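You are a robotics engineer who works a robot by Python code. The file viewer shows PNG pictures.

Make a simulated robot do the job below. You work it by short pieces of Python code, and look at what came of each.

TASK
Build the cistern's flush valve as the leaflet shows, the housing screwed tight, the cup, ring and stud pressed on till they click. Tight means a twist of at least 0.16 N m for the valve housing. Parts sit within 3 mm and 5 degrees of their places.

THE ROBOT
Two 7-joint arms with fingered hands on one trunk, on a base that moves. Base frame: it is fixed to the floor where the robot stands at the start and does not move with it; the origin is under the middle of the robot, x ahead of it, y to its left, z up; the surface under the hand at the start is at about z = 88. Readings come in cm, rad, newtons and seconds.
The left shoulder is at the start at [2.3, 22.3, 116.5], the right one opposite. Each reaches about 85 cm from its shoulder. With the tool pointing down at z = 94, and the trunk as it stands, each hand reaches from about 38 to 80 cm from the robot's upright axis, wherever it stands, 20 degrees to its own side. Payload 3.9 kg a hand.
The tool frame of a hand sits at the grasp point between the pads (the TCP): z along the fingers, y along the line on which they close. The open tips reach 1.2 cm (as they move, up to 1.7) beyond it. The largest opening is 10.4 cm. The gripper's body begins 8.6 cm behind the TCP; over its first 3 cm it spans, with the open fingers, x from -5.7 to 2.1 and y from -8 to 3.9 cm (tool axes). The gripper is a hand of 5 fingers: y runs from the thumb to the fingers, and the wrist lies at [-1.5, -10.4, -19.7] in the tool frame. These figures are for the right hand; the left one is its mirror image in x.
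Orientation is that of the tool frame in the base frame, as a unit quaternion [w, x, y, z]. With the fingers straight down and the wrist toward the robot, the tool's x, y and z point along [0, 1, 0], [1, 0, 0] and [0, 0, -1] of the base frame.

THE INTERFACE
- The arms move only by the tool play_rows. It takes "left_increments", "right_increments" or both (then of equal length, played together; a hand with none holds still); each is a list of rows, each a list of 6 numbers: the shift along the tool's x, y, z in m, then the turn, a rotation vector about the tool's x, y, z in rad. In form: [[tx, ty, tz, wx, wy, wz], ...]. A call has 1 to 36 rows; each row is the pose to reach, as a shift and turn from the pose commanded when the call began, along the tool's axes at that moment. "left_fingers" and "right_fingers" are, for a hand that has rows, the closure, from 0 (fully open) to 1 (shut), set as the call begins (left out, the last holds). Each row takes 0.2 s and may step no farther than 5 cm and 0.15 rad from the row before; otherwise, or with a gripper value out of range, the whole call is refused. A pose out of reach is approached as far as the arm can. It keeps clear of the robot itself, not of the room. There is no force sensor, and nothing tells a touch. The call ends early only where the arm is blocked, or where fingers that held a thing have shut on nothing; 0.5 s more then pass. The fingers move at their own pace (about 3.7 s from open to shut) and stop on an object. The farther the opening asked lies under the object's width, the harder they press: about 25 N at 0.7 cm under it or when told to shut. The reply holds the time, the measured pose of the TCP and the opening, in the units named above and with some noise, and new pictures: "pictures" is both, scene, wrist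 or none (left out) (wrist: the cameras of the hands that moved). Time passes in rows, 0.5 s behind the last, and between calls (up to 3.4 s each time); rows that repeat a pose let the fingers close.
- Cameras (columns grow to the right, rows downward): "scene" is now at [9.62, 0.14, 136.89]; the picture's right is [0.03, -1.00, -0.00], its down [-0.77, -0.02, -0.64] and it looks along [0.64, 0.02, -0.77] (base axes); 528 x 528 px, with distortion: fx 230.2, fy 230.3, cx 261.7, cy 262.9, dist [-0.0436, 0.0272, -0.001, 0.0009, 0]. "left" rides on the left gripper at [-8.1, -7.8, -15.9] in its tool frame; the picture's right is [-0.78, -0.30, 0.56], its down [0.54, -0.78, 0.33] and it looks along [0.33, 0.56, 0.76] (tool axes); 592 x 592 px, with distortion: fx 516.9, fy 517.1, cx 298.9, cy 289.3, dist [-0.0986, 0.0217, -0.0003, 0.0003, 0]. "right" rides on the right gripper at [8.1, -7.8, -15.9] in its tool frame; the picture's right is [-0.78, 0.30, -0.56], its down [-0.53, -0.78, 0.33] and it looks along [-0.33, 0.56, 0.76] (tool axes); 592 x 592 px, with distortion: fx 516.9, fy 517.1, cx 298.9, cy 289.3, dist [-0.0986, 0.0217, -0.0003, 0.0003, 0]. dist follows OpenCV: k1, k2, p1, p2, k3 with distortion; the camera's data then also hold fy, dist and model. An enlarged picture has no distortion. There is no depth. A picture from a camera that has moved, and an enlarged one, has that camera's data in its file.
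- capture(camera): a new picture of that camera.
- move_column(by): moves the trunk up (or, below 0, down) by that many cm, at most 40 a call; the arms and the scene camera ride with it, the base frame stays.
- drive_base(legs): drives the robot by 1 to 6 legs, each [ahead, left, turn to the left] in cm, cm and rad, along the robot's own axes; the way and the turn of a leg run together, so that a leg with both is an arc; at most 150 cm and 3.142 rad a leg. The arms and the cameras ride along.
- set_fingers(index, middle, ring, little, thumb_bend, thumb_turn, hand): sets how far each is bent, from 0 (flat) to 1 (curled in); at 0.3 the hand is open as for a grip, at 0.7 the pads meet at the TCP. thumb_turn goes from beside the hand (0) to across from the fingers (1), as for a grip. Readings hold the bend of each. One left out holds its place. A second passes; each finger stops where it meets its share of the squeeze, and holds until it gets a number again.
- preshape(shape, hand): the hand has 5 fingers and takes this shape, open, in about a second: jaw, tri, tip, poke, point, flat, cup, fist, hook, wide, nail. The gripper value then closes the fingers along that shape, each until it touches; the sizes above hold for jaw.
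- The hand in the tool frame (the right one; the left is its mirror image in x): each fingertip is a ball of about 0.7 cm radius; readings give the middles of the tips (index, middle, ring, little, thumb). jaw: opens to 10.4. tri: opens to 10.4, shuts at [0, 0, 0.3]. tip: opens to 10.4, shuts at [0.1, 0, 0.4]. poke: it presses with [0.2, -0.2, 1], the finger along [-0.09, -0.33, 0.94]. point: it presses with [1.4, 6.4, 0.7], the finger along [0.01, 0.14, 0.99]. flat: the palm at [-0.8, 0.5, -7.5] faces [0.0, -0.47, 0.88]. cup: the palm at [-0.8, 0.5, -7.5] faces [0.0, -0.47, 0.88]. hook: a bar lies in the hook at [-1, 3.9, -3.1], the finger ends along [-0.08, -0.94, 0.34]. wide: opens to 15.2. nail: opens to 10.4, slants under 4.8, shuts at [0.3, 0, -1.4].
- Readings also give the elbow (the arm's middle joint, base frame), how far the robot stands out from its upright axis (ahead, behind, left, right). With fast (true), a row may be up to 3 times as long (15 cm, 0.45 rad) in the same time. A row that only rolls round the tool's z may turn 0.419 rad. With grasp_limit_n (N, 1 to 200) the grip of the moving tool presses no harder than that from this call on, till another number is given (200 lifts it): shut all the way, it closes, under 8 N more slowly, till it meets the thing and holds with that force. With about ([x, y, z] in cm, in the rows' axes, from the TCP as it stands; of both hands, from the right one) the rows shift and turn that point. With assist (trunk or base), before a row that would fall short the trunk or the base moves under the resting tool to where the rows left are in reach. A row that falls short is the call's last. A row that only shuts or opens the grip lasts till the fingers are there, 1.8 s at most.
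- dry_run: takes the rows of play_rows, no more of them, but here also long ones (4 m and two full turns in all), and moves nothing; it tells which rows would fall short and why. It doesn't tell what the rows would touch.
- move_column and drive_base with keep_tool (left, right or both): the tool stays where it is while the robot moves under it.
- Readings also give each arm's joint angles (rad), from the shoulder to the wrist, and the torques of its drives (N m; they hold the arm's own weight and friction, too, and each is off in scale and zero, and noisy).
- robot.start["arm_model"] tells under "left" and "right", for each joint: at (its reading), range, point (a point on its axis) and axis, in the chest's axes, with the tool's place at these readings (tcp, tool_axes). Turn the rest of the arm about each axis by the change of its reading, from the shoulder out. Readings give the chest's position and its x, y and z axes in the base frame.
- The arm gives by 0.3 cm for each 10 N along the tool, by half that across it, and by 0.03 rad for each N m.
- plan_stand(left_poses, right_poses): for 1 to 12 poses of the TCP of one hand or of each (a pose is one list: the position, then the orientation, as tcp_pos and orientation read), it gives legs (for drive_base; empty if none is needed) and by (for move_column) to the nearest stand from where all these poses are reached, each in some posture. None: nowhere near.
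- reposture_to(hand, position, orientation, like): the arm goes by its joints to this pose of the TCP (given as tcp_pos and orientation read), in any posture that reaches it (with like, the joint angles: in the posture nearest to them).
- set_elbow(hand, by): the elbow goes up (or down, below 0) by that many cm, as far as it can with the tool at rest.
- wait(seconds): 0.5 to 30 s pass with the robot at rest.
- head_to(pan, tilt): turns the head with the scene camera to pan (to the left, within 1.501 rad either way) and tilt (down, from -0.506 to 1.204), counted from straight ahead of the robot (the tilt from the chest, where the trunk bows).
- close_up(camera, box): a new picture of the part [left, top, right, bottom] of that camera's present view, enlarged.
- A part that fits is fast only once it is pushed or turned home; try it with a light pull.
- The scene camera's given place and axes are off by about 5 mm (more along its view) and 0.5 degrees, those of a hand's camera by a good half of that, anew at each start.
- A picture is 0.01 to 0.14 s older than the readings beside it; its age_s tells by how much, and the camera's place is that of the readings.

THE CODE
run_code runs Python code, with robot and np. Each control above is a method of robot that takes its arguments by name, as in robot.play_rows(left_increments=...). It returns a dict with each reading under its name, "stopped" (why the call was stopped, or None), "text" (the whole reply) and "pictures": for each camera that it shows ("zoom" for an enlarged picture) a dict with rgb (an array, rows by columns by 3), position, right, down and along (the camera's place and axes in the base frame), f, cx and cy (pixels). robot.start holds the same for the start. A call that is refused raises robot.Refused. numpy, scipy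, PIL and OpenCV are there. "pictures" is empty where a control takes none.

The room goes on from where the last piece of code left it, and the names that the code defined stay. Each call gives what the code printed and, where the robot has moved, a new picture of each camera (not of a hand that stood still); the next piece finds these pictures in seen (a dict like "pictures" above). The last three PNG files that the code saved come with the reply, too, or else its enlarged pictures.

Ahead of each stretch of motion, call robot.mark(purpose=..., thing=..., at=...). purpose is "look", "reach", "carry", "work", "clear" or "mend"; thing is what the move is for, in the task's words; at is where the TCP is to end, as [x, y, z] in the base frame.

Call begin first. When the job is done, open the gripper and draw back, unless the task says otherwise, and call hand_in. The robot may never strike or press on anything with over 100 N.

Request:
begin()

```text
The code runs in /workdir/runs/start0.
t: 0.0
left_tcp_pos: [51.14, 18.31, 118.92]
left_orientation: [-0.001, 0.707, 0.707, -0.001]
left_width: 10.37
left_shape: jaw
left_bend: [0.3, 0.3, 0.3, 0.3, 0.3, 0.97]
left_fingertips: [[-0.6, 5.78, 0.38], [1.1, 5.91, 0.33], [2.81, 6.02, 0.04], [4.36, 5.68, -1.89], [0.0, -5.98, 0.14]]
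left_joint angles: [1.62, 0.59, -0.808, 1.712, 1.065, -1.96, 0.815]
left_joint torques: [14.53, 0.11, 5.11, 0.33, -0.53, 0.55, -0.05]
left_elbow: [30.59, 39.47, 117.76]
right_tcp_pos: [47.35, -29.98, 116.95]
right_orientation: [0.0, 0.707, 0.707, -0.001]
right_width: 10.38
right_shape: jaw
right_bend: [0.3, 0.3, 0.3, 0.3, 0.3, 0.97]
right_fingertips: [[0.58, 5.81, 0.31], [-1.08, 5.96, 0.35], [-2.74, 5.95, 0.01], [-4.34, 5.75, -1.9], [0.04, -5.88, 0.27]]
right_joint angles: [1.515, 0.946, -0.719, 1.855, -1.922, 1.868, -2.466]
right_joint torques: [13.01, -0.5, 6.42, 1.28, -0.64, -0.7, 0.1]
right_elbow: [22.82, -47.99, 115.75]
trunk travel left (down, up): [-28.1, 11.1]
robot x, y, heading: [0.03, -0.42, 0.002]
stands out: [58.8, 37.8, 47.3, 56.2]
chest position: [-1.48, -0.09, 116.55]
chest axes: [[0.9989, 0.0, -0.0471], [0.0, 1.0, 0.0006], [0.0471, -0.0006, 0.9989]]
head pan, tilt: [0.026, 0.829]
at 0 s; pictures: scene, right, left
```

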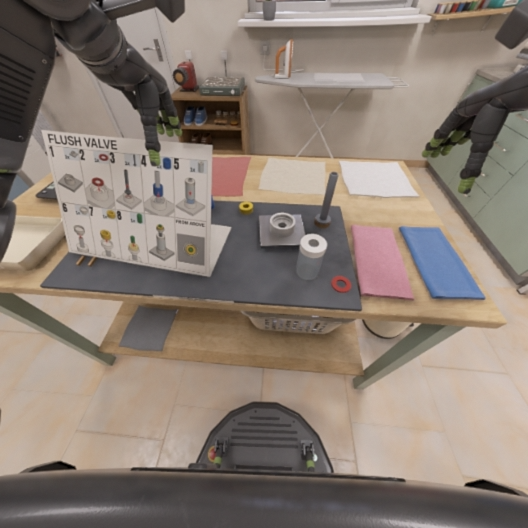

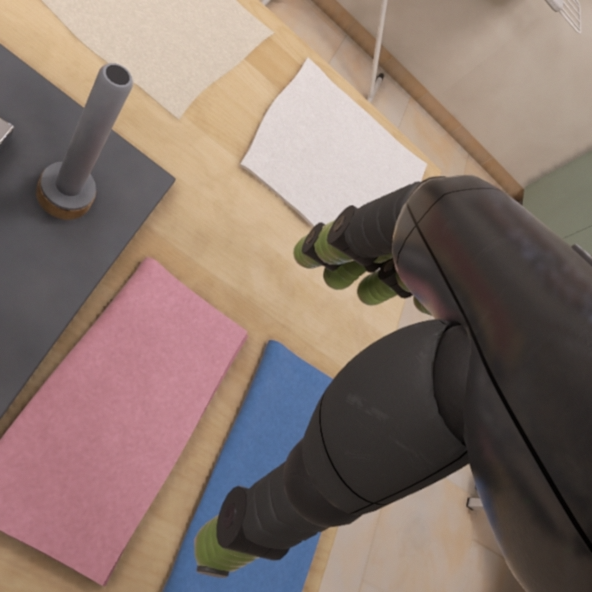

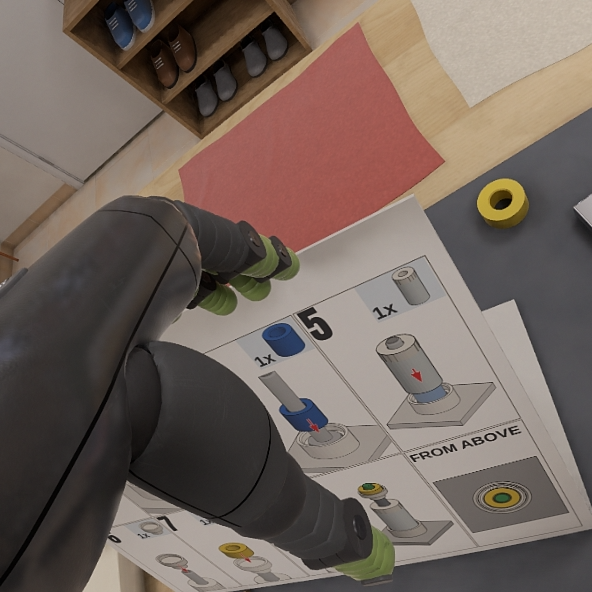

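```python
from PIL import Image
import json
def save(p,name):
    Image.fromarray(np.asarray(p['rgb']).astype('uint8')).save(name)
r=robot.close_up(camera='scene',box=[35,115,225,305]); print(r['text']); save(r['pictures']['zoom'],'a.png')
r=robot.close_up(camera='scene',box=[200,150,370,320]); save(r['pictures']['zoom'],'b.png')
print({k:v for k,v in r['pictures']['zoom'].items() if k!='rgb'}, r['pictures']['zoom']['rgb'].shape)
print(robot.start.keys())
print(robot.start['arm_model'])
```

```text
2.72 times; it has an f, cx and cy of its own
{'position': array([  9.62,   0.14, 136.89]), 'right': array([ 0.0264, -0.9997, -0.0018]), 'down': array([-0.768 , -0.0191, -0.6401]), 'along': array([ 0.6399,  0.0183, -0.7683]), 'f': 706.7, 'cx': 191.5, 'cy': 350.6, 'age_s': 0.032} (528, 528, 3)
dict_keys(['stopped', 'text', 't', 'left_tcp_pos', 'left_orientation', 'left_width', 'left_shape', 'left_bend', 'left_fingertips', 'left_joint angles', 'left_joint torques', 'left_elbow', 'right_tcp_pos', 'right_orientation', 'right_width', 'right_shape', 'right_bend', 'right_fingertips', 'right_joint angles', 'right_joint torques', 'right_elbow', 'trunk travel left (down, up)', 'robot x, y, heading', 'stands out', 'chest position', 'chest axes', 'head pan, tilt', 'pictures', 'arm_model'])
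{'left': {'at': [1.61932, 0.59027, -0.80739, 1.71269, 1.06395, -1.95983, 0.8142], 'range': [[-1.15192, 2.96706], [-0.40143, 2.56563], [-2.56563, 2.56563], [0.03491, 2.51327], [-2.86234, 2.86234], [-2.00713, 2.00713], [-3.00197, 3.00197]], 'point': [[3.82, 15.42, 0.05], [3.82, 22.37, 0.04], [11.98, 27.84, 0.45], [31.74, 39.41, 2.82], [35.87, 33.83, 9.85], [40.93, 20.0, 24.21], [44.45, 20.0, 19.98]], 'axis': [[0.0, -1.0, 0.0006], [-0.05, 0.0006, 0.9987], [-0.8298, -0.5566, -0.0412], [0.4204, -0.5748, -0.702], [-0.2461, 0.6725, -0.698], [-0.5594, -0.6866, -0.4643], [-0.6391, 0.0005, 0.7691]], 'slides': [False, False, False, False, False, False, False], 'tcp': [52.3, 18.49, 5.0], 'tool_axes': [[0.0001, 1.0, -0.0006], [0.9989, -0.0001, 0.0475], [0.0475, -0.0006, -0.9989]]}, 'right': {'at': [1.51442, 0.94579, -0.71838, 1.85546, -1.92213, 1.8682, -2.46702], 'range': [[-1.15192, 2.96706], [-0.40143, 2.56563], [-2.56563, 2.56563], [0.03491, 2.51327], [-2.86234, 2.86234], [-2.00713, 2.00713], [-3.00197, 3.00197]], 'point': [[3.82, -15.29, 0.07], [3.82, -22.24, 0.07], [9.56, -30.21, -0.24], [24.11, -48.04, 0.48], [29.3, -43.59, 7.62], [37.26, -31.3, 22.06], [40.77, -31.3, 17.82]], 'axis': [[0.0, -1.0, 0.0006], [-0.0548, -0.0006, -0.9985], [0.5842, -0.811, -0.0316], [-0.5736, -0.4401, 0.6909], [0.3871, 0.5977, 0.7021], [-0.4804, 0.7807, -0.3998], [0.639, -0.0007, -0.7692]], 'slides': [False, False, False, False, False, False, False], 'tcp': [48.63, -29.82, 2.85], 'tool_axes': [[0.0001, 1.0, -0.0008], [0.9989, 0.0, 0.0474], [0.0474, -0.0008, -0.9989]]}}
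at 0 s; pictures: a.png, b.png
```

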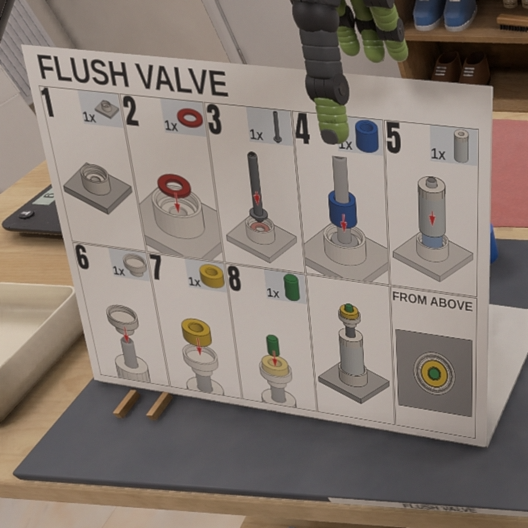

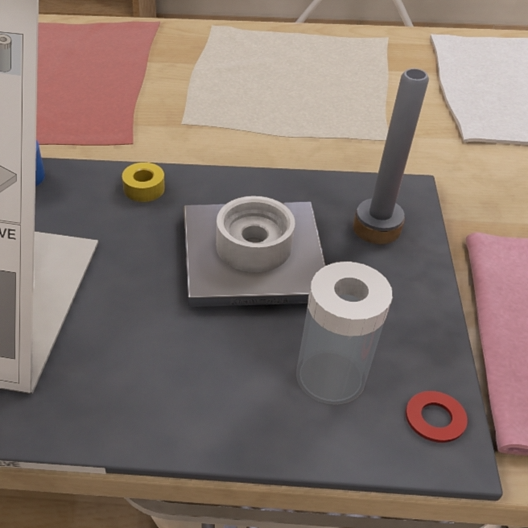

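```python
def zoom(cam,box,name):
    r=robot.close_up(camera=cam,box=box); p=r['pictures']['zoom']; save(p,name); return p
ims=[]
for box in [[50,140,138,228],[128,148,216,236],[55,195,143,283],[128,195,216,283]]:
    ims.append(zoom('scene',box,'t.png')['rgb'])
import os; os.remove('t.png')
Image.fromarray(np.hstack(ims[:2])).save('a.png');Image.fromarray(np.hstack(ims[2:])).save('b.png')
```

```text
at 0 s; pictures: a.png, b.png
```

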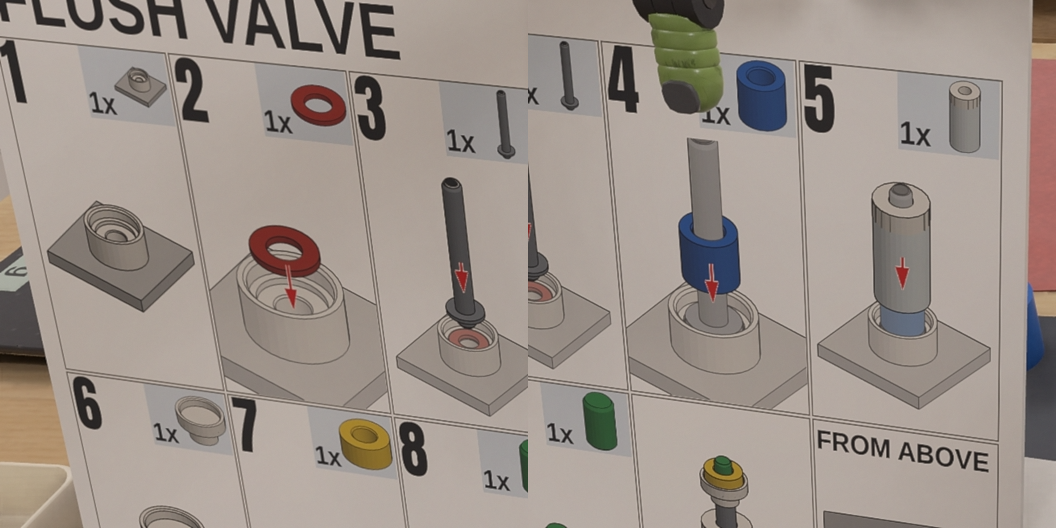

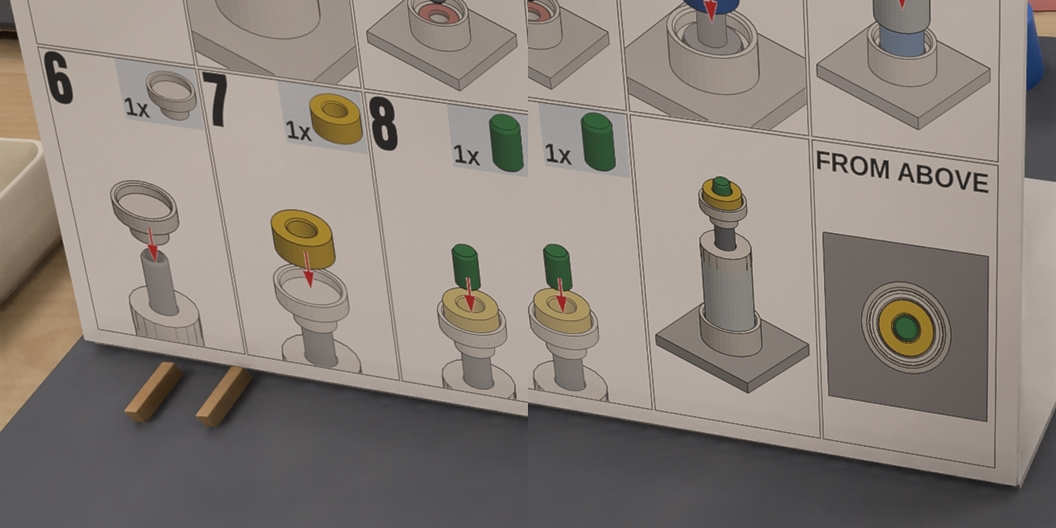

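```python
import cv2
from scipy.spatial.transform import Rotation as Rot
def ray(p,u,v):
    fx=p['f']; fy=p.get('fy',fx)
    if p.get('dist') is not None:
        K=np.array([[fx,0,p['cx']],[0,fy,p['cy']],[0,0,1.]])
        x,y=cv2.undistortPoints(np.array([[[u,v]]],float),K,np.array(p['dist'],float))[0,0]
    else:
        x=(u-p['cx'])/fx;y=(v-p['cy'])/fy
    d=np.array(p['right'])*x+np.array(p['down'])*y+np.array(p['along'])
    return np.array(p['position'],float),d/np.linalg.norm(d)
def onz(p,u,v,z):
    o,d=ray(p,u,v); return o+d*(z-o[2])/d[2]
def proj(p,P):
    P=np.atleast_2d(np.array(P,float))-np.array(p['position'])
    c=np.stack([P@np.array(p['right']),P@np.array(p['down']),P@np.array(p['along'])],1)
    x=c[:,0]/c[:,2];y=c[:,1]/c[:,2]
    if p.get('dist') is not None:
        k1,k2,p1,p2,k3=p['dist']; r2=x*x+y*y; s=1+k1*r2+k2*r2*r2+k3*r2**3
        x,y=x*s+2*p1*x*y+p2*(r2+2*x*x),y*s+p1*(r2+2*y*y)+2*p2*x*y
    return np.stack([p['f']*x+p['cx'],p.get('fy',p['f'])*y+p['cy']],1)
def tri(*obs):
    A=np.zeros((3,3));b=np.zeros(3);R=[ray(*o) for o in obs]
    for o,d in R:
        M=np.eye(3)-np.outer(d,d);A+=M;b+=M@o
    X=np.linalg.solve(A,b)
    return X,[float(np.linalg.norm(np.cross(X-o,d))) for o,d in R]
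np.set_printoptions(precision=3,suppress=True,linewidth=160)
S0=robot.start['pictures']
print({k:{a:b for a,b in v.items() if a!='rgb'} for k,v in S0.items()})
s=S0['scene'];L=S0['left'];Rr=S0['right']
print('yellow',tri((s,246,205.5),(L,501,200)))
print('stem top',tri((s,333.5,174),(Rr,117,75)))
print('mat corner',tri((s,340,206.5),(Rr,175,179)))
print('leaflet top right',tri((s,212,146),(L,413,195)))
print('leaflet back',tri((s,231.5,227),(L,514,300)))
for n,uv in dict(matFL=(41,286),matFR=(361,309),lfR=(210,277),lfL=(69,252),stick=(78,265),washer=(341,284),hous=(307,271),blue=(212,206)).items(): print(n,onz(s,*uv,88.3))
pz=zoom('scene',[150,170,270,290],'a.png')
pz=zoom('left',[330,150,592,412],'b.png')
pz=zoom('scene',[0,170,130,300],'c.png')
```

```text
{'scene': {'position': array([  9.62,   0.14, 136.89]), 'right': array([ 0.026, -1.   , -0.002]), 'down': array([-0.768, -0.019, -0.64 ]), 'along': array([ 0.64 ,  0.018, -0.768]), 'f': 230.2, 'cx': 261.7, 'cy': 262.9, 'fy': 230.3, 'dist': array([-0.044,  0.027, -0.001,  0.001,  0.   ]), 'model': 'radial', 'age_s': 0.032}, 'right': {'position': array([ 39.45, -21.89, 132.87]), 'right': array([ 0.297, -0.778,  0.553]), 'down': array([-0.777, -0.534, -0.333]), 'along': array([ 0.554, -0.331, -0.763]), 'f': 516.9, 'cx': 298.9, 'cy': 289.3, 'fy': 517.1, 'dist': array([-0.099,  0.022, -0.   ,  0.   ,  0.   ]), 'model': 'radial', 'age_s': 0.03}, 'left': {'position': array([ 43.34,  10.38, 134.94]), 'right': array([-0.298, -0.775, -0.557]), 'down': array([-0.776,  0.536, -0.332]), 'along': array([ 0.556,  0.334, -0.761]), 'f': 516.9, 'cx': 298.9, 'cy': 289.3, 'fy': 517.1, 'dist': array([-0.099,  0.022, -0.   ,  0.   ,  0.   ]), 'model': 'radial', 'age_s': 0.037}}
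yellow (array([69.572,  6.992, 92.834]), [0.2541477101489539, 0.2541477101489545])
stem top (array([ 63.761, -16.333, 107.174]), [0.019379137512968124, 0.01937913751298148])
mat corner (array([ 71.75 , -23.378,  91.676]), [0.13503513589001082, 0.13503513588999966])
leaflet top right (array([ 57.651,  11.728, 116.317]), [0.0699904009733013, 0.06999040097329691])
leaflet back (array([61.541, 10.877, 90.935]), [0.2520873838036484, 0.2520873838036482])
matFL [40.832 58.145 88.3  ]
matFR [ 36.456 -22.583  88.3  ]
lfR [44.939 14.727 88.3  ]
lfL [52.764 57.729 88.3  ]
stick [48.002 52.39  88.3  ]
washer [ 43.556 -19.189  88.3  ]
hous [ 47.573 -10.874  88.3  ]
blue [75.401 19.276 88.3  ]
at 0 s; pictures: a.png, b.png, c.png
```

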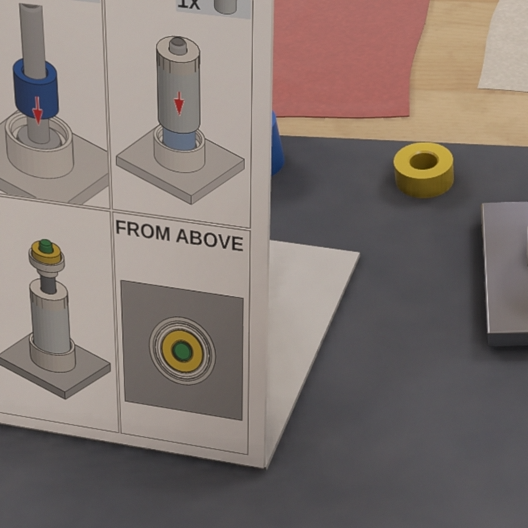

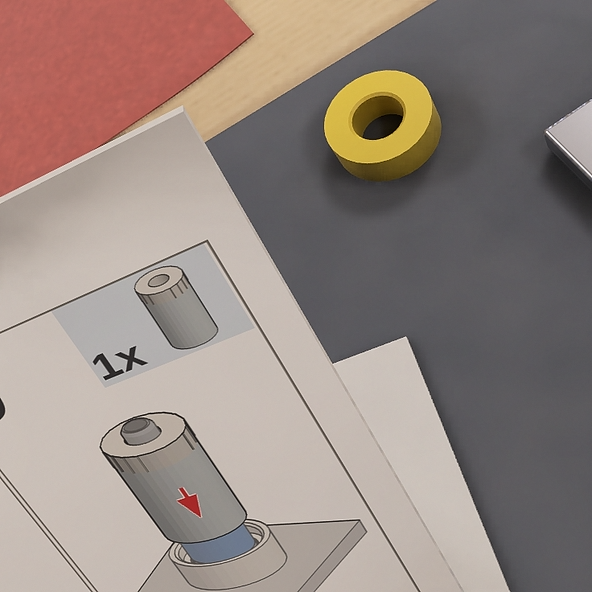

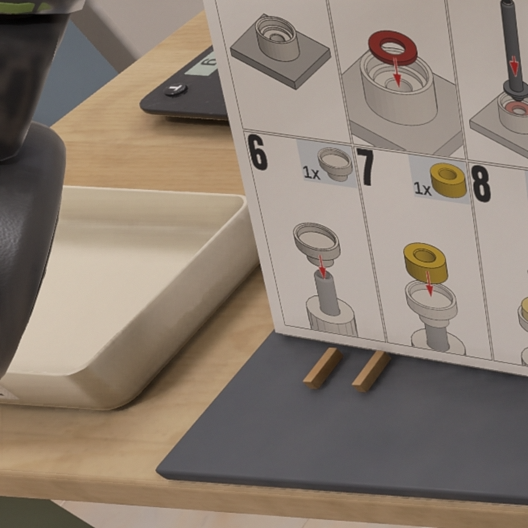

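```python
Z={}
Z['base']=zoom('scene',[238,186,326,274],'a.png')
Z['hous']=zoom('scene',[280,220,368,308],'b.png')
Z['stem']=zoom('scene',[282,155,370,243],'c.png')
def big(p,name,box=None,k=2):
    im=Image.fromarray(p['rgb'])
    if box: im=im.crop(box)
    im.resize((im.width*k,im.height*k),Image.BICUBIC).save(name)
big(Z['base'],'a.png');big(Z['hous'],'b.png');big(Z['stem'],'c.png')
```

```text
at 0 s; pictures: a.png, b.png, c.png
```

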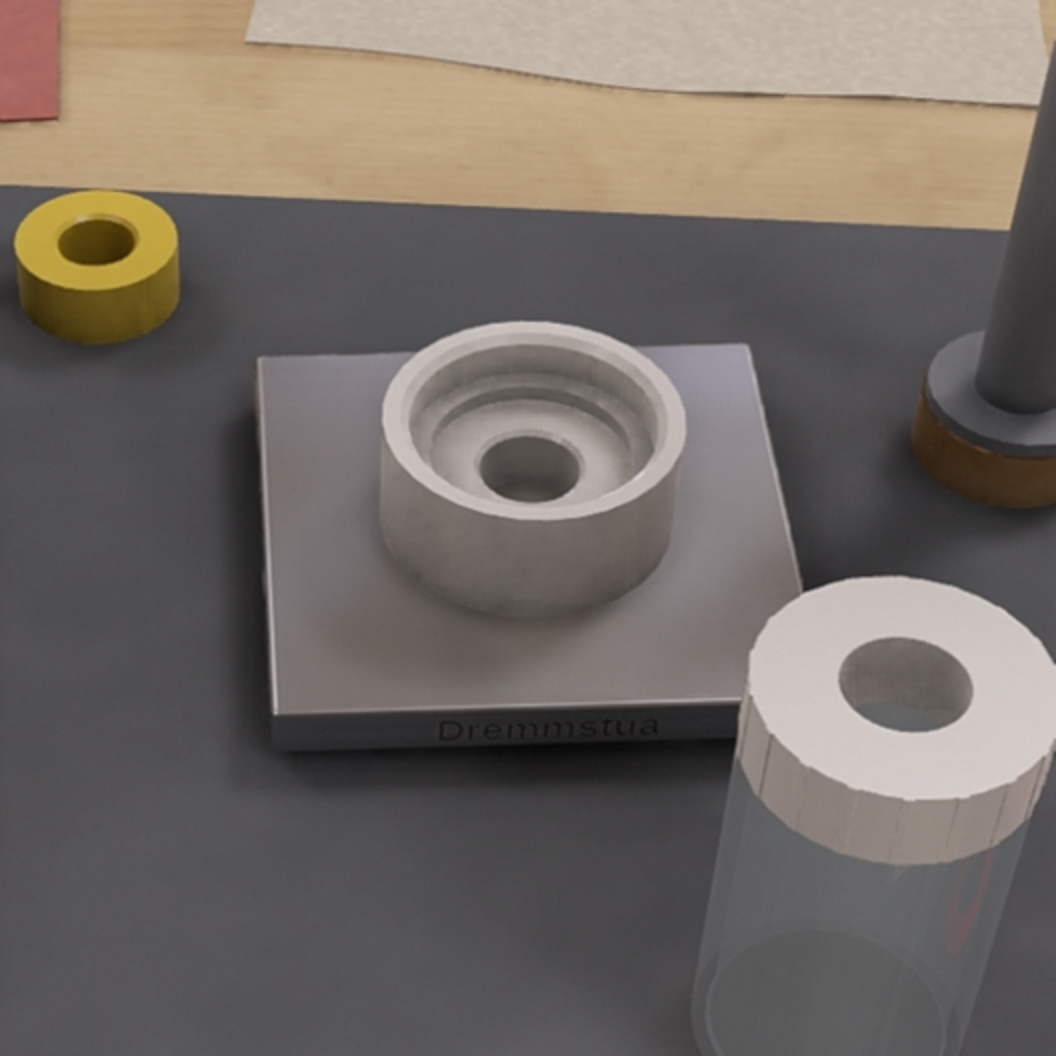

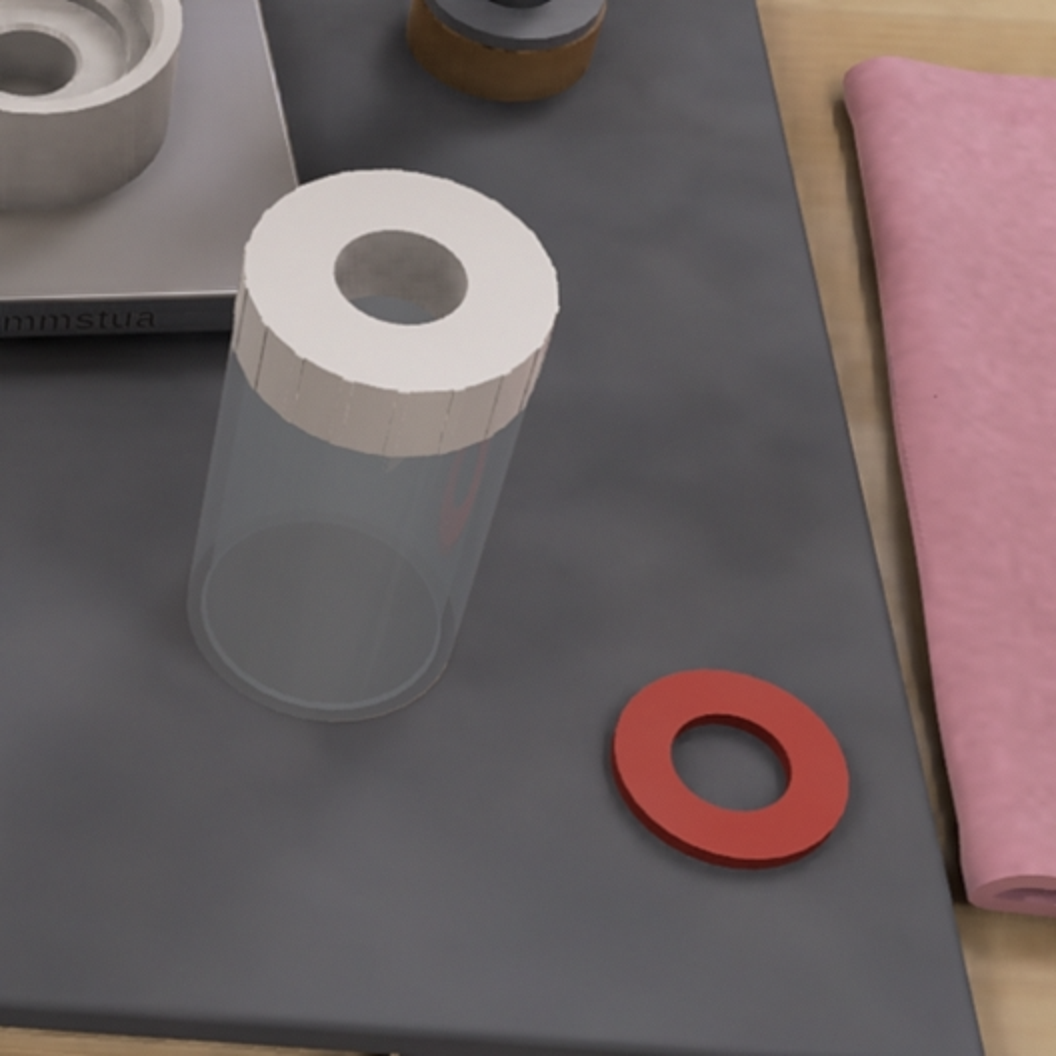

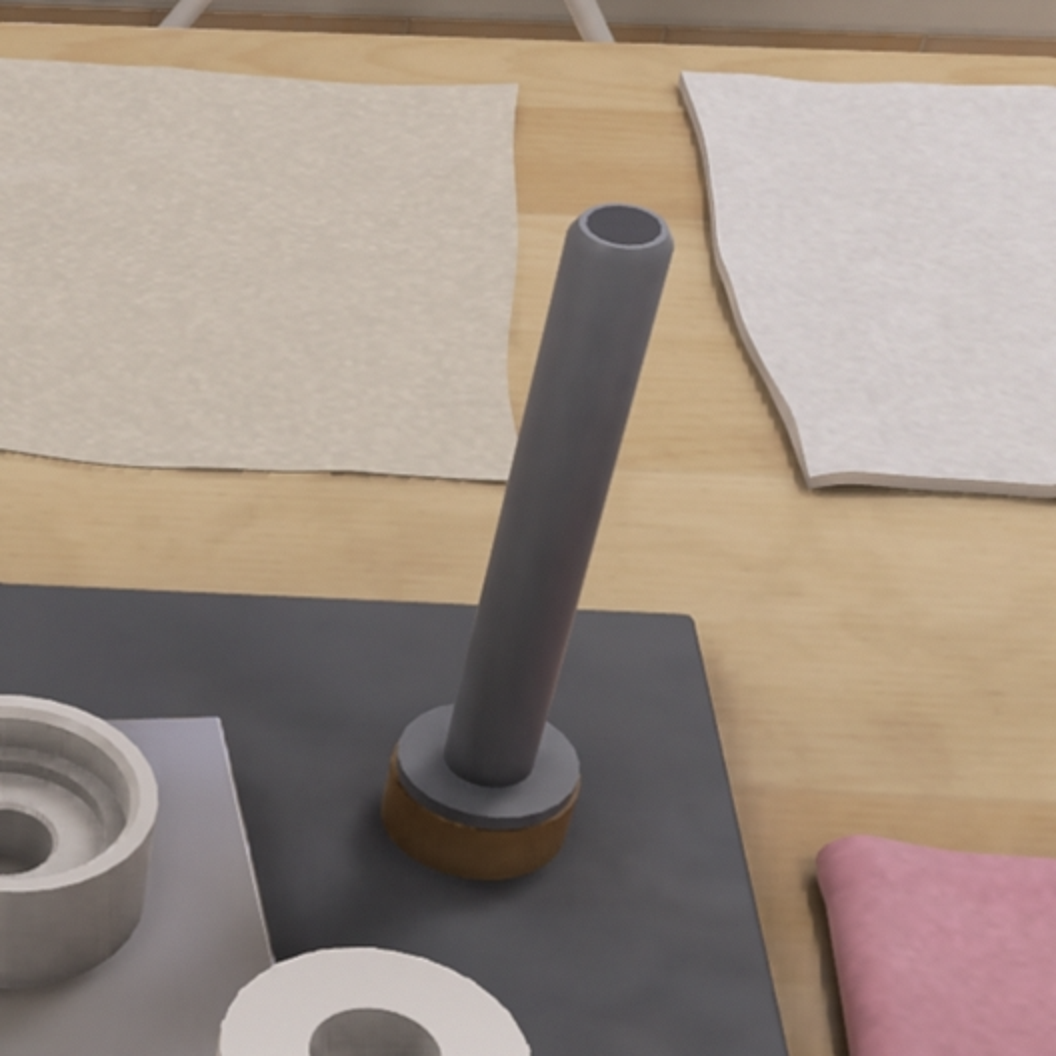

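```python
from scipy.optimize import least_squares
def circ(p,pts,z,k=1):
    P=np.array([onz(p,(u+.5)/k-.5,(v+.5)/k-.5,z)[:2] for u,v in pts])
    A=np.c_[2*P,np.ones(len(P))];s_=np.linalg.lstsq(A,(P**2).sum(1),rcond=None)[0]
    c=s_[:2];r=np.sqrt(s_[2]+c@c);return np.r_[c,z],round(2*r,3),round(float(np.abs(np.linalg.norm(P-c,axis=1)-r).max()),3)
zm=91.2
print('washer',circ(Z['hous'],[(614,745),(710,670),(848,780),(755,860),(650,818),(810,713)],zm+.3,2))
print('washer in',circ(Z['hous'],[(671,755),(720,714),(791,770),(742,811)],zm+.3,2))
print('hous bot',circ(Z['hous'],[(188,600),(220,675),(330,721),(420,695),(455,635)],zm,2))
for h in (9,10,11): print('hous top',circ(Z['hous'],[(245,270),(385,169),(559,290),(420,392),(300,358),(500,207)],zm+h,2),circ(Z['hous'],[(334,272),(395,230),(468,283),(408,324)],zm+h,2))
for h in (3.5,4,4.5): print('boss top',circ(Z['base'],[(382,420),(530,321),(686,420),(535,519),(430,490),(640,490)],zm+h,2),circ(Z['base'],[(410,425),(530,343),(657,425),(535,505)],zm+h-.2,2))
for h in (1,1.2,1.4): print('boss bot',circ(Z['base'],[(380,510),(420,580),(530,614),(640,580),(676,520)],zm+h,2),[onz(Z['base'],u/2,v/2,zm+h) for u,v in [(258,358),(749,345),(274,713)]],onz(Z['base'],274/2,750/2,zm))
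for h in (2,2.5,3): print('hole',circ(Z['base'],[(479,468),(530,434),(581,468),(530,503)],zm+h,2))
for h in (1.5,1.8,2.1): print('yellow',circ(Z['base'],[(15,243),(97,191),(178,240),(97,288)],zm+h,2),circ(Z['base'],[(57,241),(97,214),(138,240),(97,265)],zm+h,2))
print(circ(Z['base'],[(20,295),(50,331),(100,342),(150,330),(180,293)],zm,2))
print('holder',circ(Z['stem'],[(383,810),(420,862),(485,879),(545,862),(573,820)],zm,2))
for h in (2,2.4):print('flange',circ(Z['stem'],[(398,755),(430,800),(495,820),(555,806),(580,768),(445,706)],zm+h,2))
for h in (15,16,17):print('stemtop',circ(Z['stem'],[(579,224),(620,204),(667,228),(625,249)],zm+h,2))
print([onz(s,*uv,90.8) for uv in [(300,157),(423,161),(504,324),(10,292)]])
Z['rstem']=zoom('right',[0,50,180,230],'a.png');big(Z['rstem'],'a.png')
Z['lyel']=zoom('left',[450,150,550,250],'b.png')
```

```text
washer (array([ 41.406, -17.953,  91.5  ]), np.float64(4.581), 0.03)
washer in (array([ 41.429, -17.976,  91.5  ]), np.float64(2.356), 0.001)
hous bot (array([ 45.244, -10.193,  91.2  ]), np.float64(5.588), 0.014)
hous top (array([ 46.261, -10.442, 100.2  ]), np.float64(5.867), 0.037) (array([ 46.29 , -10.462, 100.2  ]), np.float64(2.489), 0.003)
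hous top (array([ 45.262, -10.154, 101.2  ]), np.float64(5.707), 0.036) (array([ 45.29 , -10.173, 101.2  ]), np.float64(2.421), 0.003)
hous top (array([ 44.264,  -9.865, 102.2  ]), np.float64(5.547), 0.035) (array([ 44.291,  -9.884, 102.2  ]), np.float64(2.353), 0.003)
boss top (array([60.47 , -4.278, 94.7  ]), np.float64(7.157), 0.074) (array([60.509, -4.318, 94.5  ]), np.float64(5.864), 0.011)
boss top (array([59.867, -4.226, 95.2  ]), np.float64(7.072), 0.073) (array([59.909, -4.266, 95.   ]), np.float64(5.795), 0.01)
boss top (array([59.264, -4.174, 95.7  ]), np.float64(6.987), 0.072) (array([59.308, -4.213, 95.5  ]), np.float64(5.725), 0.01)
boss bot (array([59.947, -4.296, 92.2  ]), np.float64(7.131), 0.05) [array([65.578,  2.374, 92.2  ]), array([ 66.406, -10.199,  92.2  ]), array([52.994,  1.602, 92.2  ])] [52.79   1.601 91.2  ]
boss bot (array([59.722, -4.276, 92.4  ]), np.float64(7.099), 0.05) [array([65.328,  2.364, 92.4  ]), array([ 66.151, -10.153,  92.4  ]), array([52.799,  1.595, 92.4  ])] [52.79   1.601 91.2  ]
boss bot (array([59.497, -4.256, 92.6  ]), np.float64(7.067), 0.049) [array([65.077,  2.354, 92.6  ]), array([ 65.897, -10.107,  92.6  ]), array([52.605,  1.589, 92.6  ])] [52.79   1.601 91.2  ]
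hole (array([60.356, -4.325, 93.2  ]), np.float64(2.476), 0.014)
hole (array([59.775, -4.274, 93.7  ]), np.float64(2.447), 0.014)
hole (array([59.195, -4.223, 94.2  ]), np.float64(2.419), 0.014)
yellow (array([69.818,  6.786, 92.7  ]), np.float64(4.258), 0.025) (array([69.794,  6.759, 92.7  ]), np.float64(2.177), 0.019)
yellow (array([69.409,  6.74 , 93.   ]), np.float64(4.229), 0.025) (array([69.385,  6.714, 93.   ]), np.float64(2.162), 0.019)
yellow (array([69.   ,  6.695, 93.3  ]), np.float64(4.2), 0.025) (array([68.977,  6.669, 93.3  ]), np.float64(2.148), 0.019)
(array([69.56 ,  6.742, 91.2  ]), np.float64(4.28), 0.03)
holder (array([ 63.928, -16.63 ,  91.2  ]), np.float64(4.784), 0.106)
flange (array([ 63.672, -16.492,  93.2  ]), np.float64(4.493), 0.04)
flange (array([ 63.177, -16.34 ,  93.6  ]), np.float64(4.452), 0.04)
stemtop (array([ 65.762, -17.086, 106.2  ]), np.float64(1.896), 0.006)
stemtop (array([ 63.933, -16.525, 107.2  ]), np.float64(1.835), 0.005)
stemtop (array([ 62.104, -15.964, 108.2  ]), np.float64(1.773), 0.005)
[array([107.248, -13.553,  90.8  ]), array([105.444, -65.169,  90.8  ]), array([ 32.151, -51.21 ,  90.8  ]), array([37.365, 61.248, 90.8  ])]
at 0 s; pictures: a.png, b.png
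```

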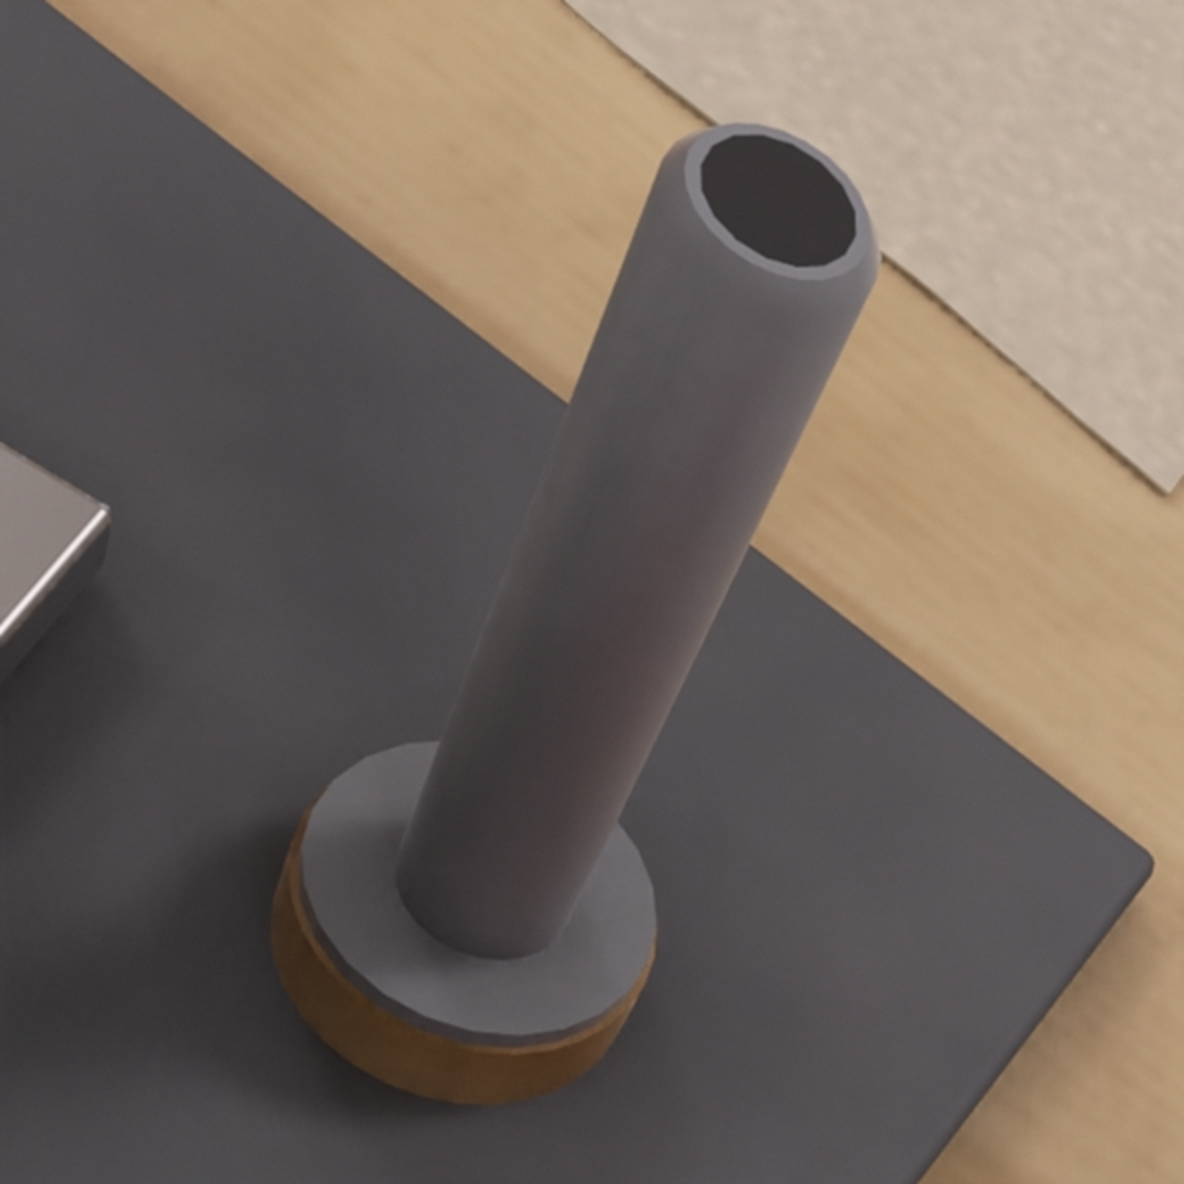

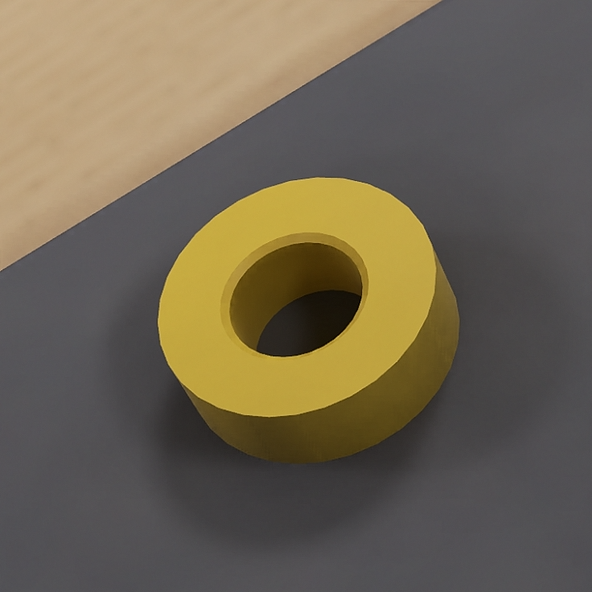

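```python
p=zoom('scene',[40,220,128,308],'a.png');big(p,'a.png',(0,100,400,400),3)
p=zoom('scene',[0,130,100,230],'b.png')
p=zoom('left',[100,200,400,500],'c.png')
```

```text
at 0 s; pictures: a.png, b.png, c.png
```

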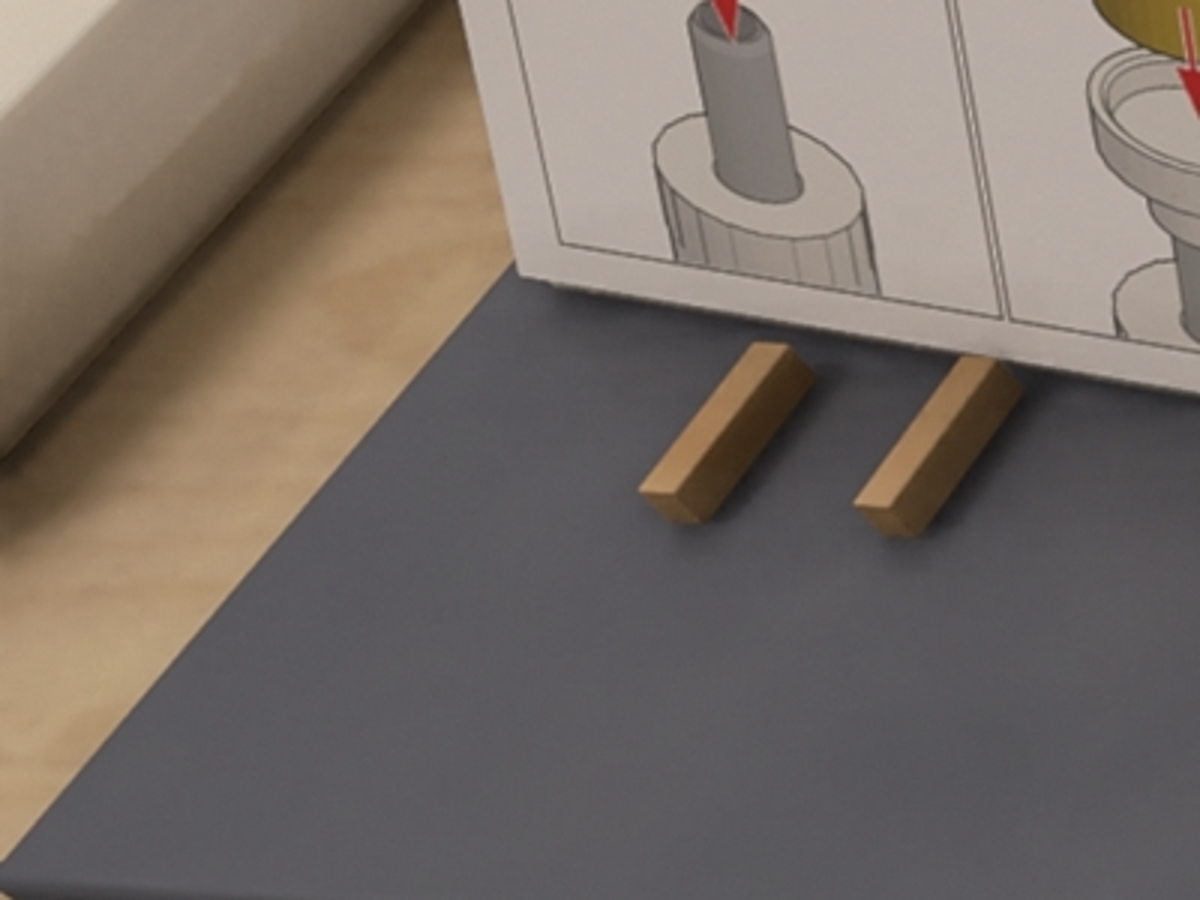

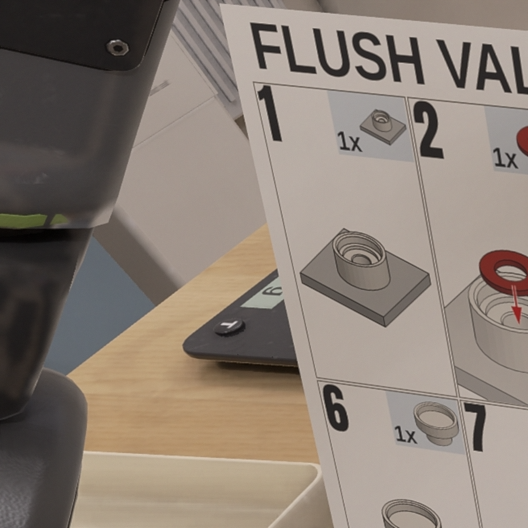

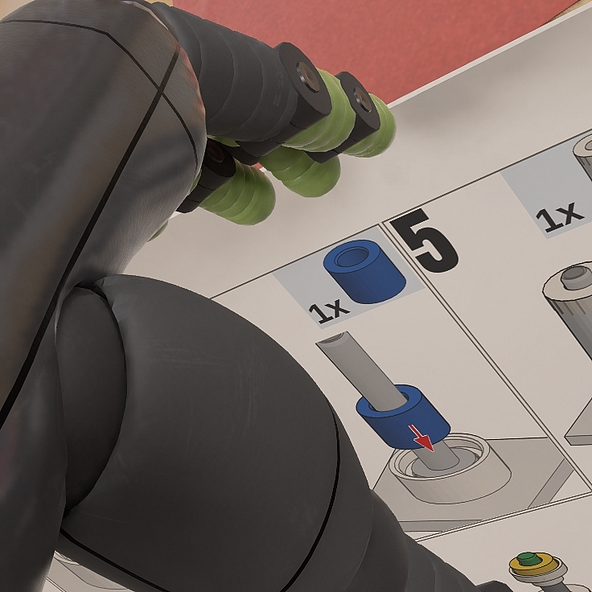

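```python
from scipy.spatial.transform import Slerp
from scipy.ndimage import gaussian_filter1d, gaussian_filter, map_coordinates
def q2R(q): return Rot.from_quat([q[1],q[2],q[3],q[0]])
def R2q(R):
    q=R.as_quat(); return [float(q[3]),float(q[0]),float(q[1]),float(q[2])]
RD=Rot.from_matrix(np.array([[0,1,0],[1,0,0],[0,0,-1.]]).T)
def ori(yaw=0,tilt=0,pitch=0):
    # yaw about base z; tilt about tool y; pitch about tool x (deg)
    return Rot.from_euler('z',yaw,degrees=True)*RD*Rot.from_euler('y',tilt,degrees=True)*Rot.from_euler('x',pitch,degrees=True)
last=robot.start
CMD={h:(np.array(last[h+'_tcp_pos'],float),RD) for h in('left','right')}
def meas(h,r=None):
    r=r or last; return np.array(r[h+'_tcp_pos'],float),q2R(r[h+'_orientation'])
def path(start,wps,v=3.0,w=0.11,blend=0.25,n=None,ease=True):
    P=np.array([start[0]]+[np.array(p,float) for p,_ in wps]);Rs=Rot.concatenate([start[1]]+[r for _,r in wps])
    d=[max(np.linalg.norm(P[i+1]-P[i])/v,(Rs[i].inv()*Rs[i+1]).magnitude()/w,1e-6) for i in range(len(wps))]
    T=np.r_[0,np.cumsum(d)];N=n or max(1,int(np.ceil(T[-1]*(1.25 if ease else 1))))
    u=np.arange(1,N+1)/N
    if ease and N>3:
        a=0.2; vm=1/(1-a); u=np.where(u<a,vm*u*u/(2*a),np.where(u>1-a,1-vm*(1-u)**2/(2*a),vm*(u-a/2)))
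    sl=Slerp(T,Rs);out=[]
    lin=lambda t:np.array([np.interp(t,T,P[:,k]) for k in range(3)])
    for t in np.clip(u*T[-1],0,T[-1]):
        p=lin(t)
        for i in range(1,len(T)-1):
            b=blend*min(d[i-1],d[i])
            if b>0 and abs(t-T[i])<b:
                s_=(t-T[i]+b)/(2*b);p=(1-s_)**2*lin(T[i]-b)+2*s_*(1-s_)*P[i]+s_**2*lin(T[i]+b)
        out.append((p,sl(t)))
    return out
def rows(start,poses):
    p0,R0=start
    return [[float(x) for x in np.r_[R0.inv().apply(p-p0)/100,(R0.inv()*R).as_rotvec()]] for p,R in poses]
def status(h,r=None):
    r=r or last;p,R=meas(h,r)
    print(h,'t',r['t'],'stop',r['stopped'],'pos',p,'err',p-CMD[h][0],'rot err(deg,base)',np.degrees((R*CMD[h][1].inv()).as_rotvec()),'w',r[h+'_width'])
    print('   q',r[h+'_joint angles'],'tau',r[h+'_joint torques'],'elbow',r[h+'_elbow'],'chest',r['chest position'])
    print('   tips',np.array(r[h+'_fingertips']).tolist(),'bend',r[h+'_bend'])
LOG=[]
def play(h,poses,f=None,quiet=False,**kw):
    global last
    for i in range(0,len(poses),36):
        ch=poses[i:i+36];a={h+'_increments':rows(CMD[h],ch)}
        if f is not None and i==0:a[h+'_fingers']=float(f)
        last=robot.play_rows(**a,**kw);CMD[h]=ch[-1];LOG.append((h,CMD[h],{k:v for k,v in last.items() if k!='pictures'}))
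        if last['stopped'] or 'short' in last['text']:
            print('!!!',last['text']);break
    if not quiet:status(h)
    return last
def go(h,wps,f=None,v=3.0,w=0.11,n=None,hold=0,ease=True,blend=.25,**kw):
    ps=path(CMD[h],wps,v,w,blend,n,ease);return play(h,ps+[ps[-1]]*hold,f,**kw)
def dry(h,wps,start=None):
    r=robot.dry_run(**{h+'_increments':rows(start or CMD[h],[(np.array(p,float),R) for p,R in wps])});print(r['text']);return r
AM=robot.start['arm_model']
def fk(h,q,chest=None):
    m=AM[h];Rm=np.eye(3);t=np.zeros(3);pts=[];ax=[]
    for i in range(7):
        a=np.array(m['axis'][i]);a=a/np.linalg.norm(a);p=np.array(m['point'][i])
        pts.append(Rm@p+t);ax.append(Rm@a)
        Ri=Rot.from_rotvec(a*(q[i]-m['at'][i])).as_matrix()
        t=t+Rm@(p-Ri@p);Rm=Rm@Ri
    cp,cA=chest or (np.array(last['chest position']),np.array(last['chest axes']).T)
    return cA@(Rm@np.array(m['tcp'])+t)+cp,cA@Rm@np.array(m['tool_axes']).T,np.array(pts)@cA.T+cp,np.array(ax)@cA.T
print(fk('right',last['right_joint angles']))
dry('right',[((41.4,-18.2,101),ori(0)),((41.4,-18.2,91.5),ori(0)),((41.4,-18.2,106),ori(0)),((59.7,-4.3,106),ori(30)),((59.7,-4.3,96),ori(30))])
```

```text
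(array([ 47.238, -29.919, 117.096]), array([[ 0.001,  1.   ,  0.   ],
       [ 1.   , -0.001,  0.   ],
       [ 0.   ,  0.   , -1.   ]]), array([[  2.339, -15.38 , 116.431],
       [  2.339, -22.33 , 116.427],
       [  8.057, -30.301, 115.845],
       [ 22.622, -48.134, 115.876],
       [ 28.145, -43.69 , 122.766],
       [ 36.785, -31.411, 136.819],
       [ 40.091, -31.41 , 132.419]]), array([[ 0.   , -1.   , -0.   ],
       [-0.101, -0.   , -0.995],
       [ 0.582, -0.811, -0.059],
       [-0.541, -0.44 ,  0.717],
       [ 0.42 ,  0.597,  0.683],
       [-0.498,  0.781, -0.376],
       [ 0.602, -0.   , -0.798]]))
every row is in reach
right fingertips at the last pose, as now bent (base frame): [[64.3, -0.8, 95.9], [65.3, -2.2, 95.8], [66.1, -3.7, 96.2], [66.7, -5.1, 98.1], [54.5, -7.2, 96.0]]
at 0 s; pictures: scene
```

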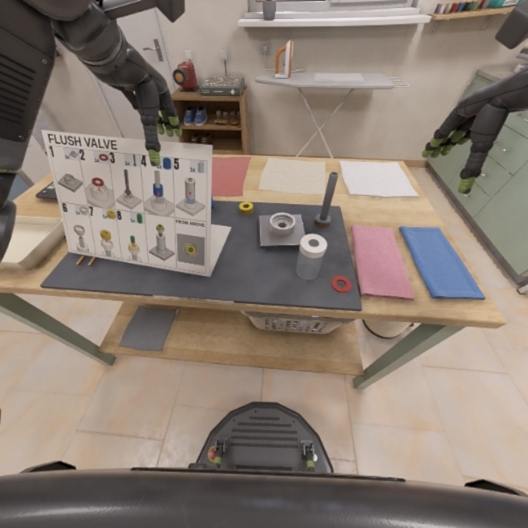

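```python
robot.mark(purpose='reach',thing='red washer',at=[41.4,-18.2,102])
last=robot.move_column(by=10)
for h in CMD: CMD[h]=(np.array(last[h+'_tcp_pos']),q2R(last[h+'_orientation']))
print(last['text'])
last=robot.preshape(shape='nail',hand='right');status('right')
Z['base2']=zoom('scene',[236,205,324,293],'a.png')
Z['hous2']=zoom('scene',[275,235,363,323],'b.png')
Z['stem2']=zoom('scene',[275,175,363,263],'c.png')
Z['r2']=zoom('right',[0,130,220,350],'a.png')
```

```text
t: 1.9
left_tcp_pos: [51.2, 18.45, 128.98]
left_orientation: [0.0, 0.707, 0.707, 0.001]
left_width: 10.37
left_shape: jaw
left_bend: [0.3, 0.3, 0.3, 0.3, 0.3, 0.97]
left_fingertips: [[-0.6, 5.78, 0.38], [1.1, 5.91, 0.33], [2.81, 6.02, 0.04], [4.36, 5.68, -1.89], [0.0, -5.98, 0.14]]
left_joint angles: [1.504, 0.515, -0.698, 1.67, 0.942, -2.011, 0.731]
left_joint torques: [15.46, 0.32, 5.02, 0.36, -0.36, 0.51, -0.08]
left_elbow: [30.35, 37.15, 126.15]
right_tcp_pos: [47.35, -30.02, 126.79]
right_orientation: [0.001, 0.707, 0.707, -0.001]
right_width: 10.38
right_shape: jaw
right_bend: [0.3, 0.3, 0.3, 0.3, 0.3, 0.97]
right_fingertips: [[0.58, 5.81, 0.31], [-1.08, 5.96, 0.35], [-2.74, 5.95, 0.01], [-4.34, 5.75, -1.9], [0.04, -5.88, 0.27]]
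right_joint angles: [1.562, 0.979, -0.873, 1.817, -1.883, 1.772, -2.461]
right_joint torques: [13.48, -1.3, 7.1, 0.62, -0.57, -0.59, 0.07]
right_elbow: [20.54, -48.72, 127.77]
trunk travel left (down, up): [-38.1, 1.1]
robot x, y, heading: [0.03, -0.42, 0.002]
stands out: [58.8, 30.9, 45.2, 56.6]
chest position: [-2.68, -0.1, 126.56]
chest axes: [[1.0, 0.0, -0.0028], [0.0, 1.0, 0.0007], [0.0028, -0.0007, 1.0]]
head pan, tilt: [0.026, 0.829]
right t 2.8 stop None pos [ 47.23 -29.98 126.82] err [-0.12  0.04  0.03] rot err(deg,base) [ 0.243 -0.081  0.081] w 9.89
   q [1.564, 0.977, -0.871, 1.817, -1.883, 1.773, -2.461] tau [13.49, -1.05, 6.75, 0.87, -0.69, -0.71, 0.08] elbow [20.77, -48.71, 127.73] chest [-2.71, -0.09, 126.56]
   tips [[-0.04, 5.82, 0.24], [-0.91, -0.35, -4.49], [-2.5, -0.64, -4.84], [-3.79, -0.87, -5.63], [0.04, -5.88, 0.27]] bend [0.31, 0.92, 0.91, 0.92, 0.33, 0.97]
at 3 s; pictures: scene, right, left, b.png, c.png, a.png
```

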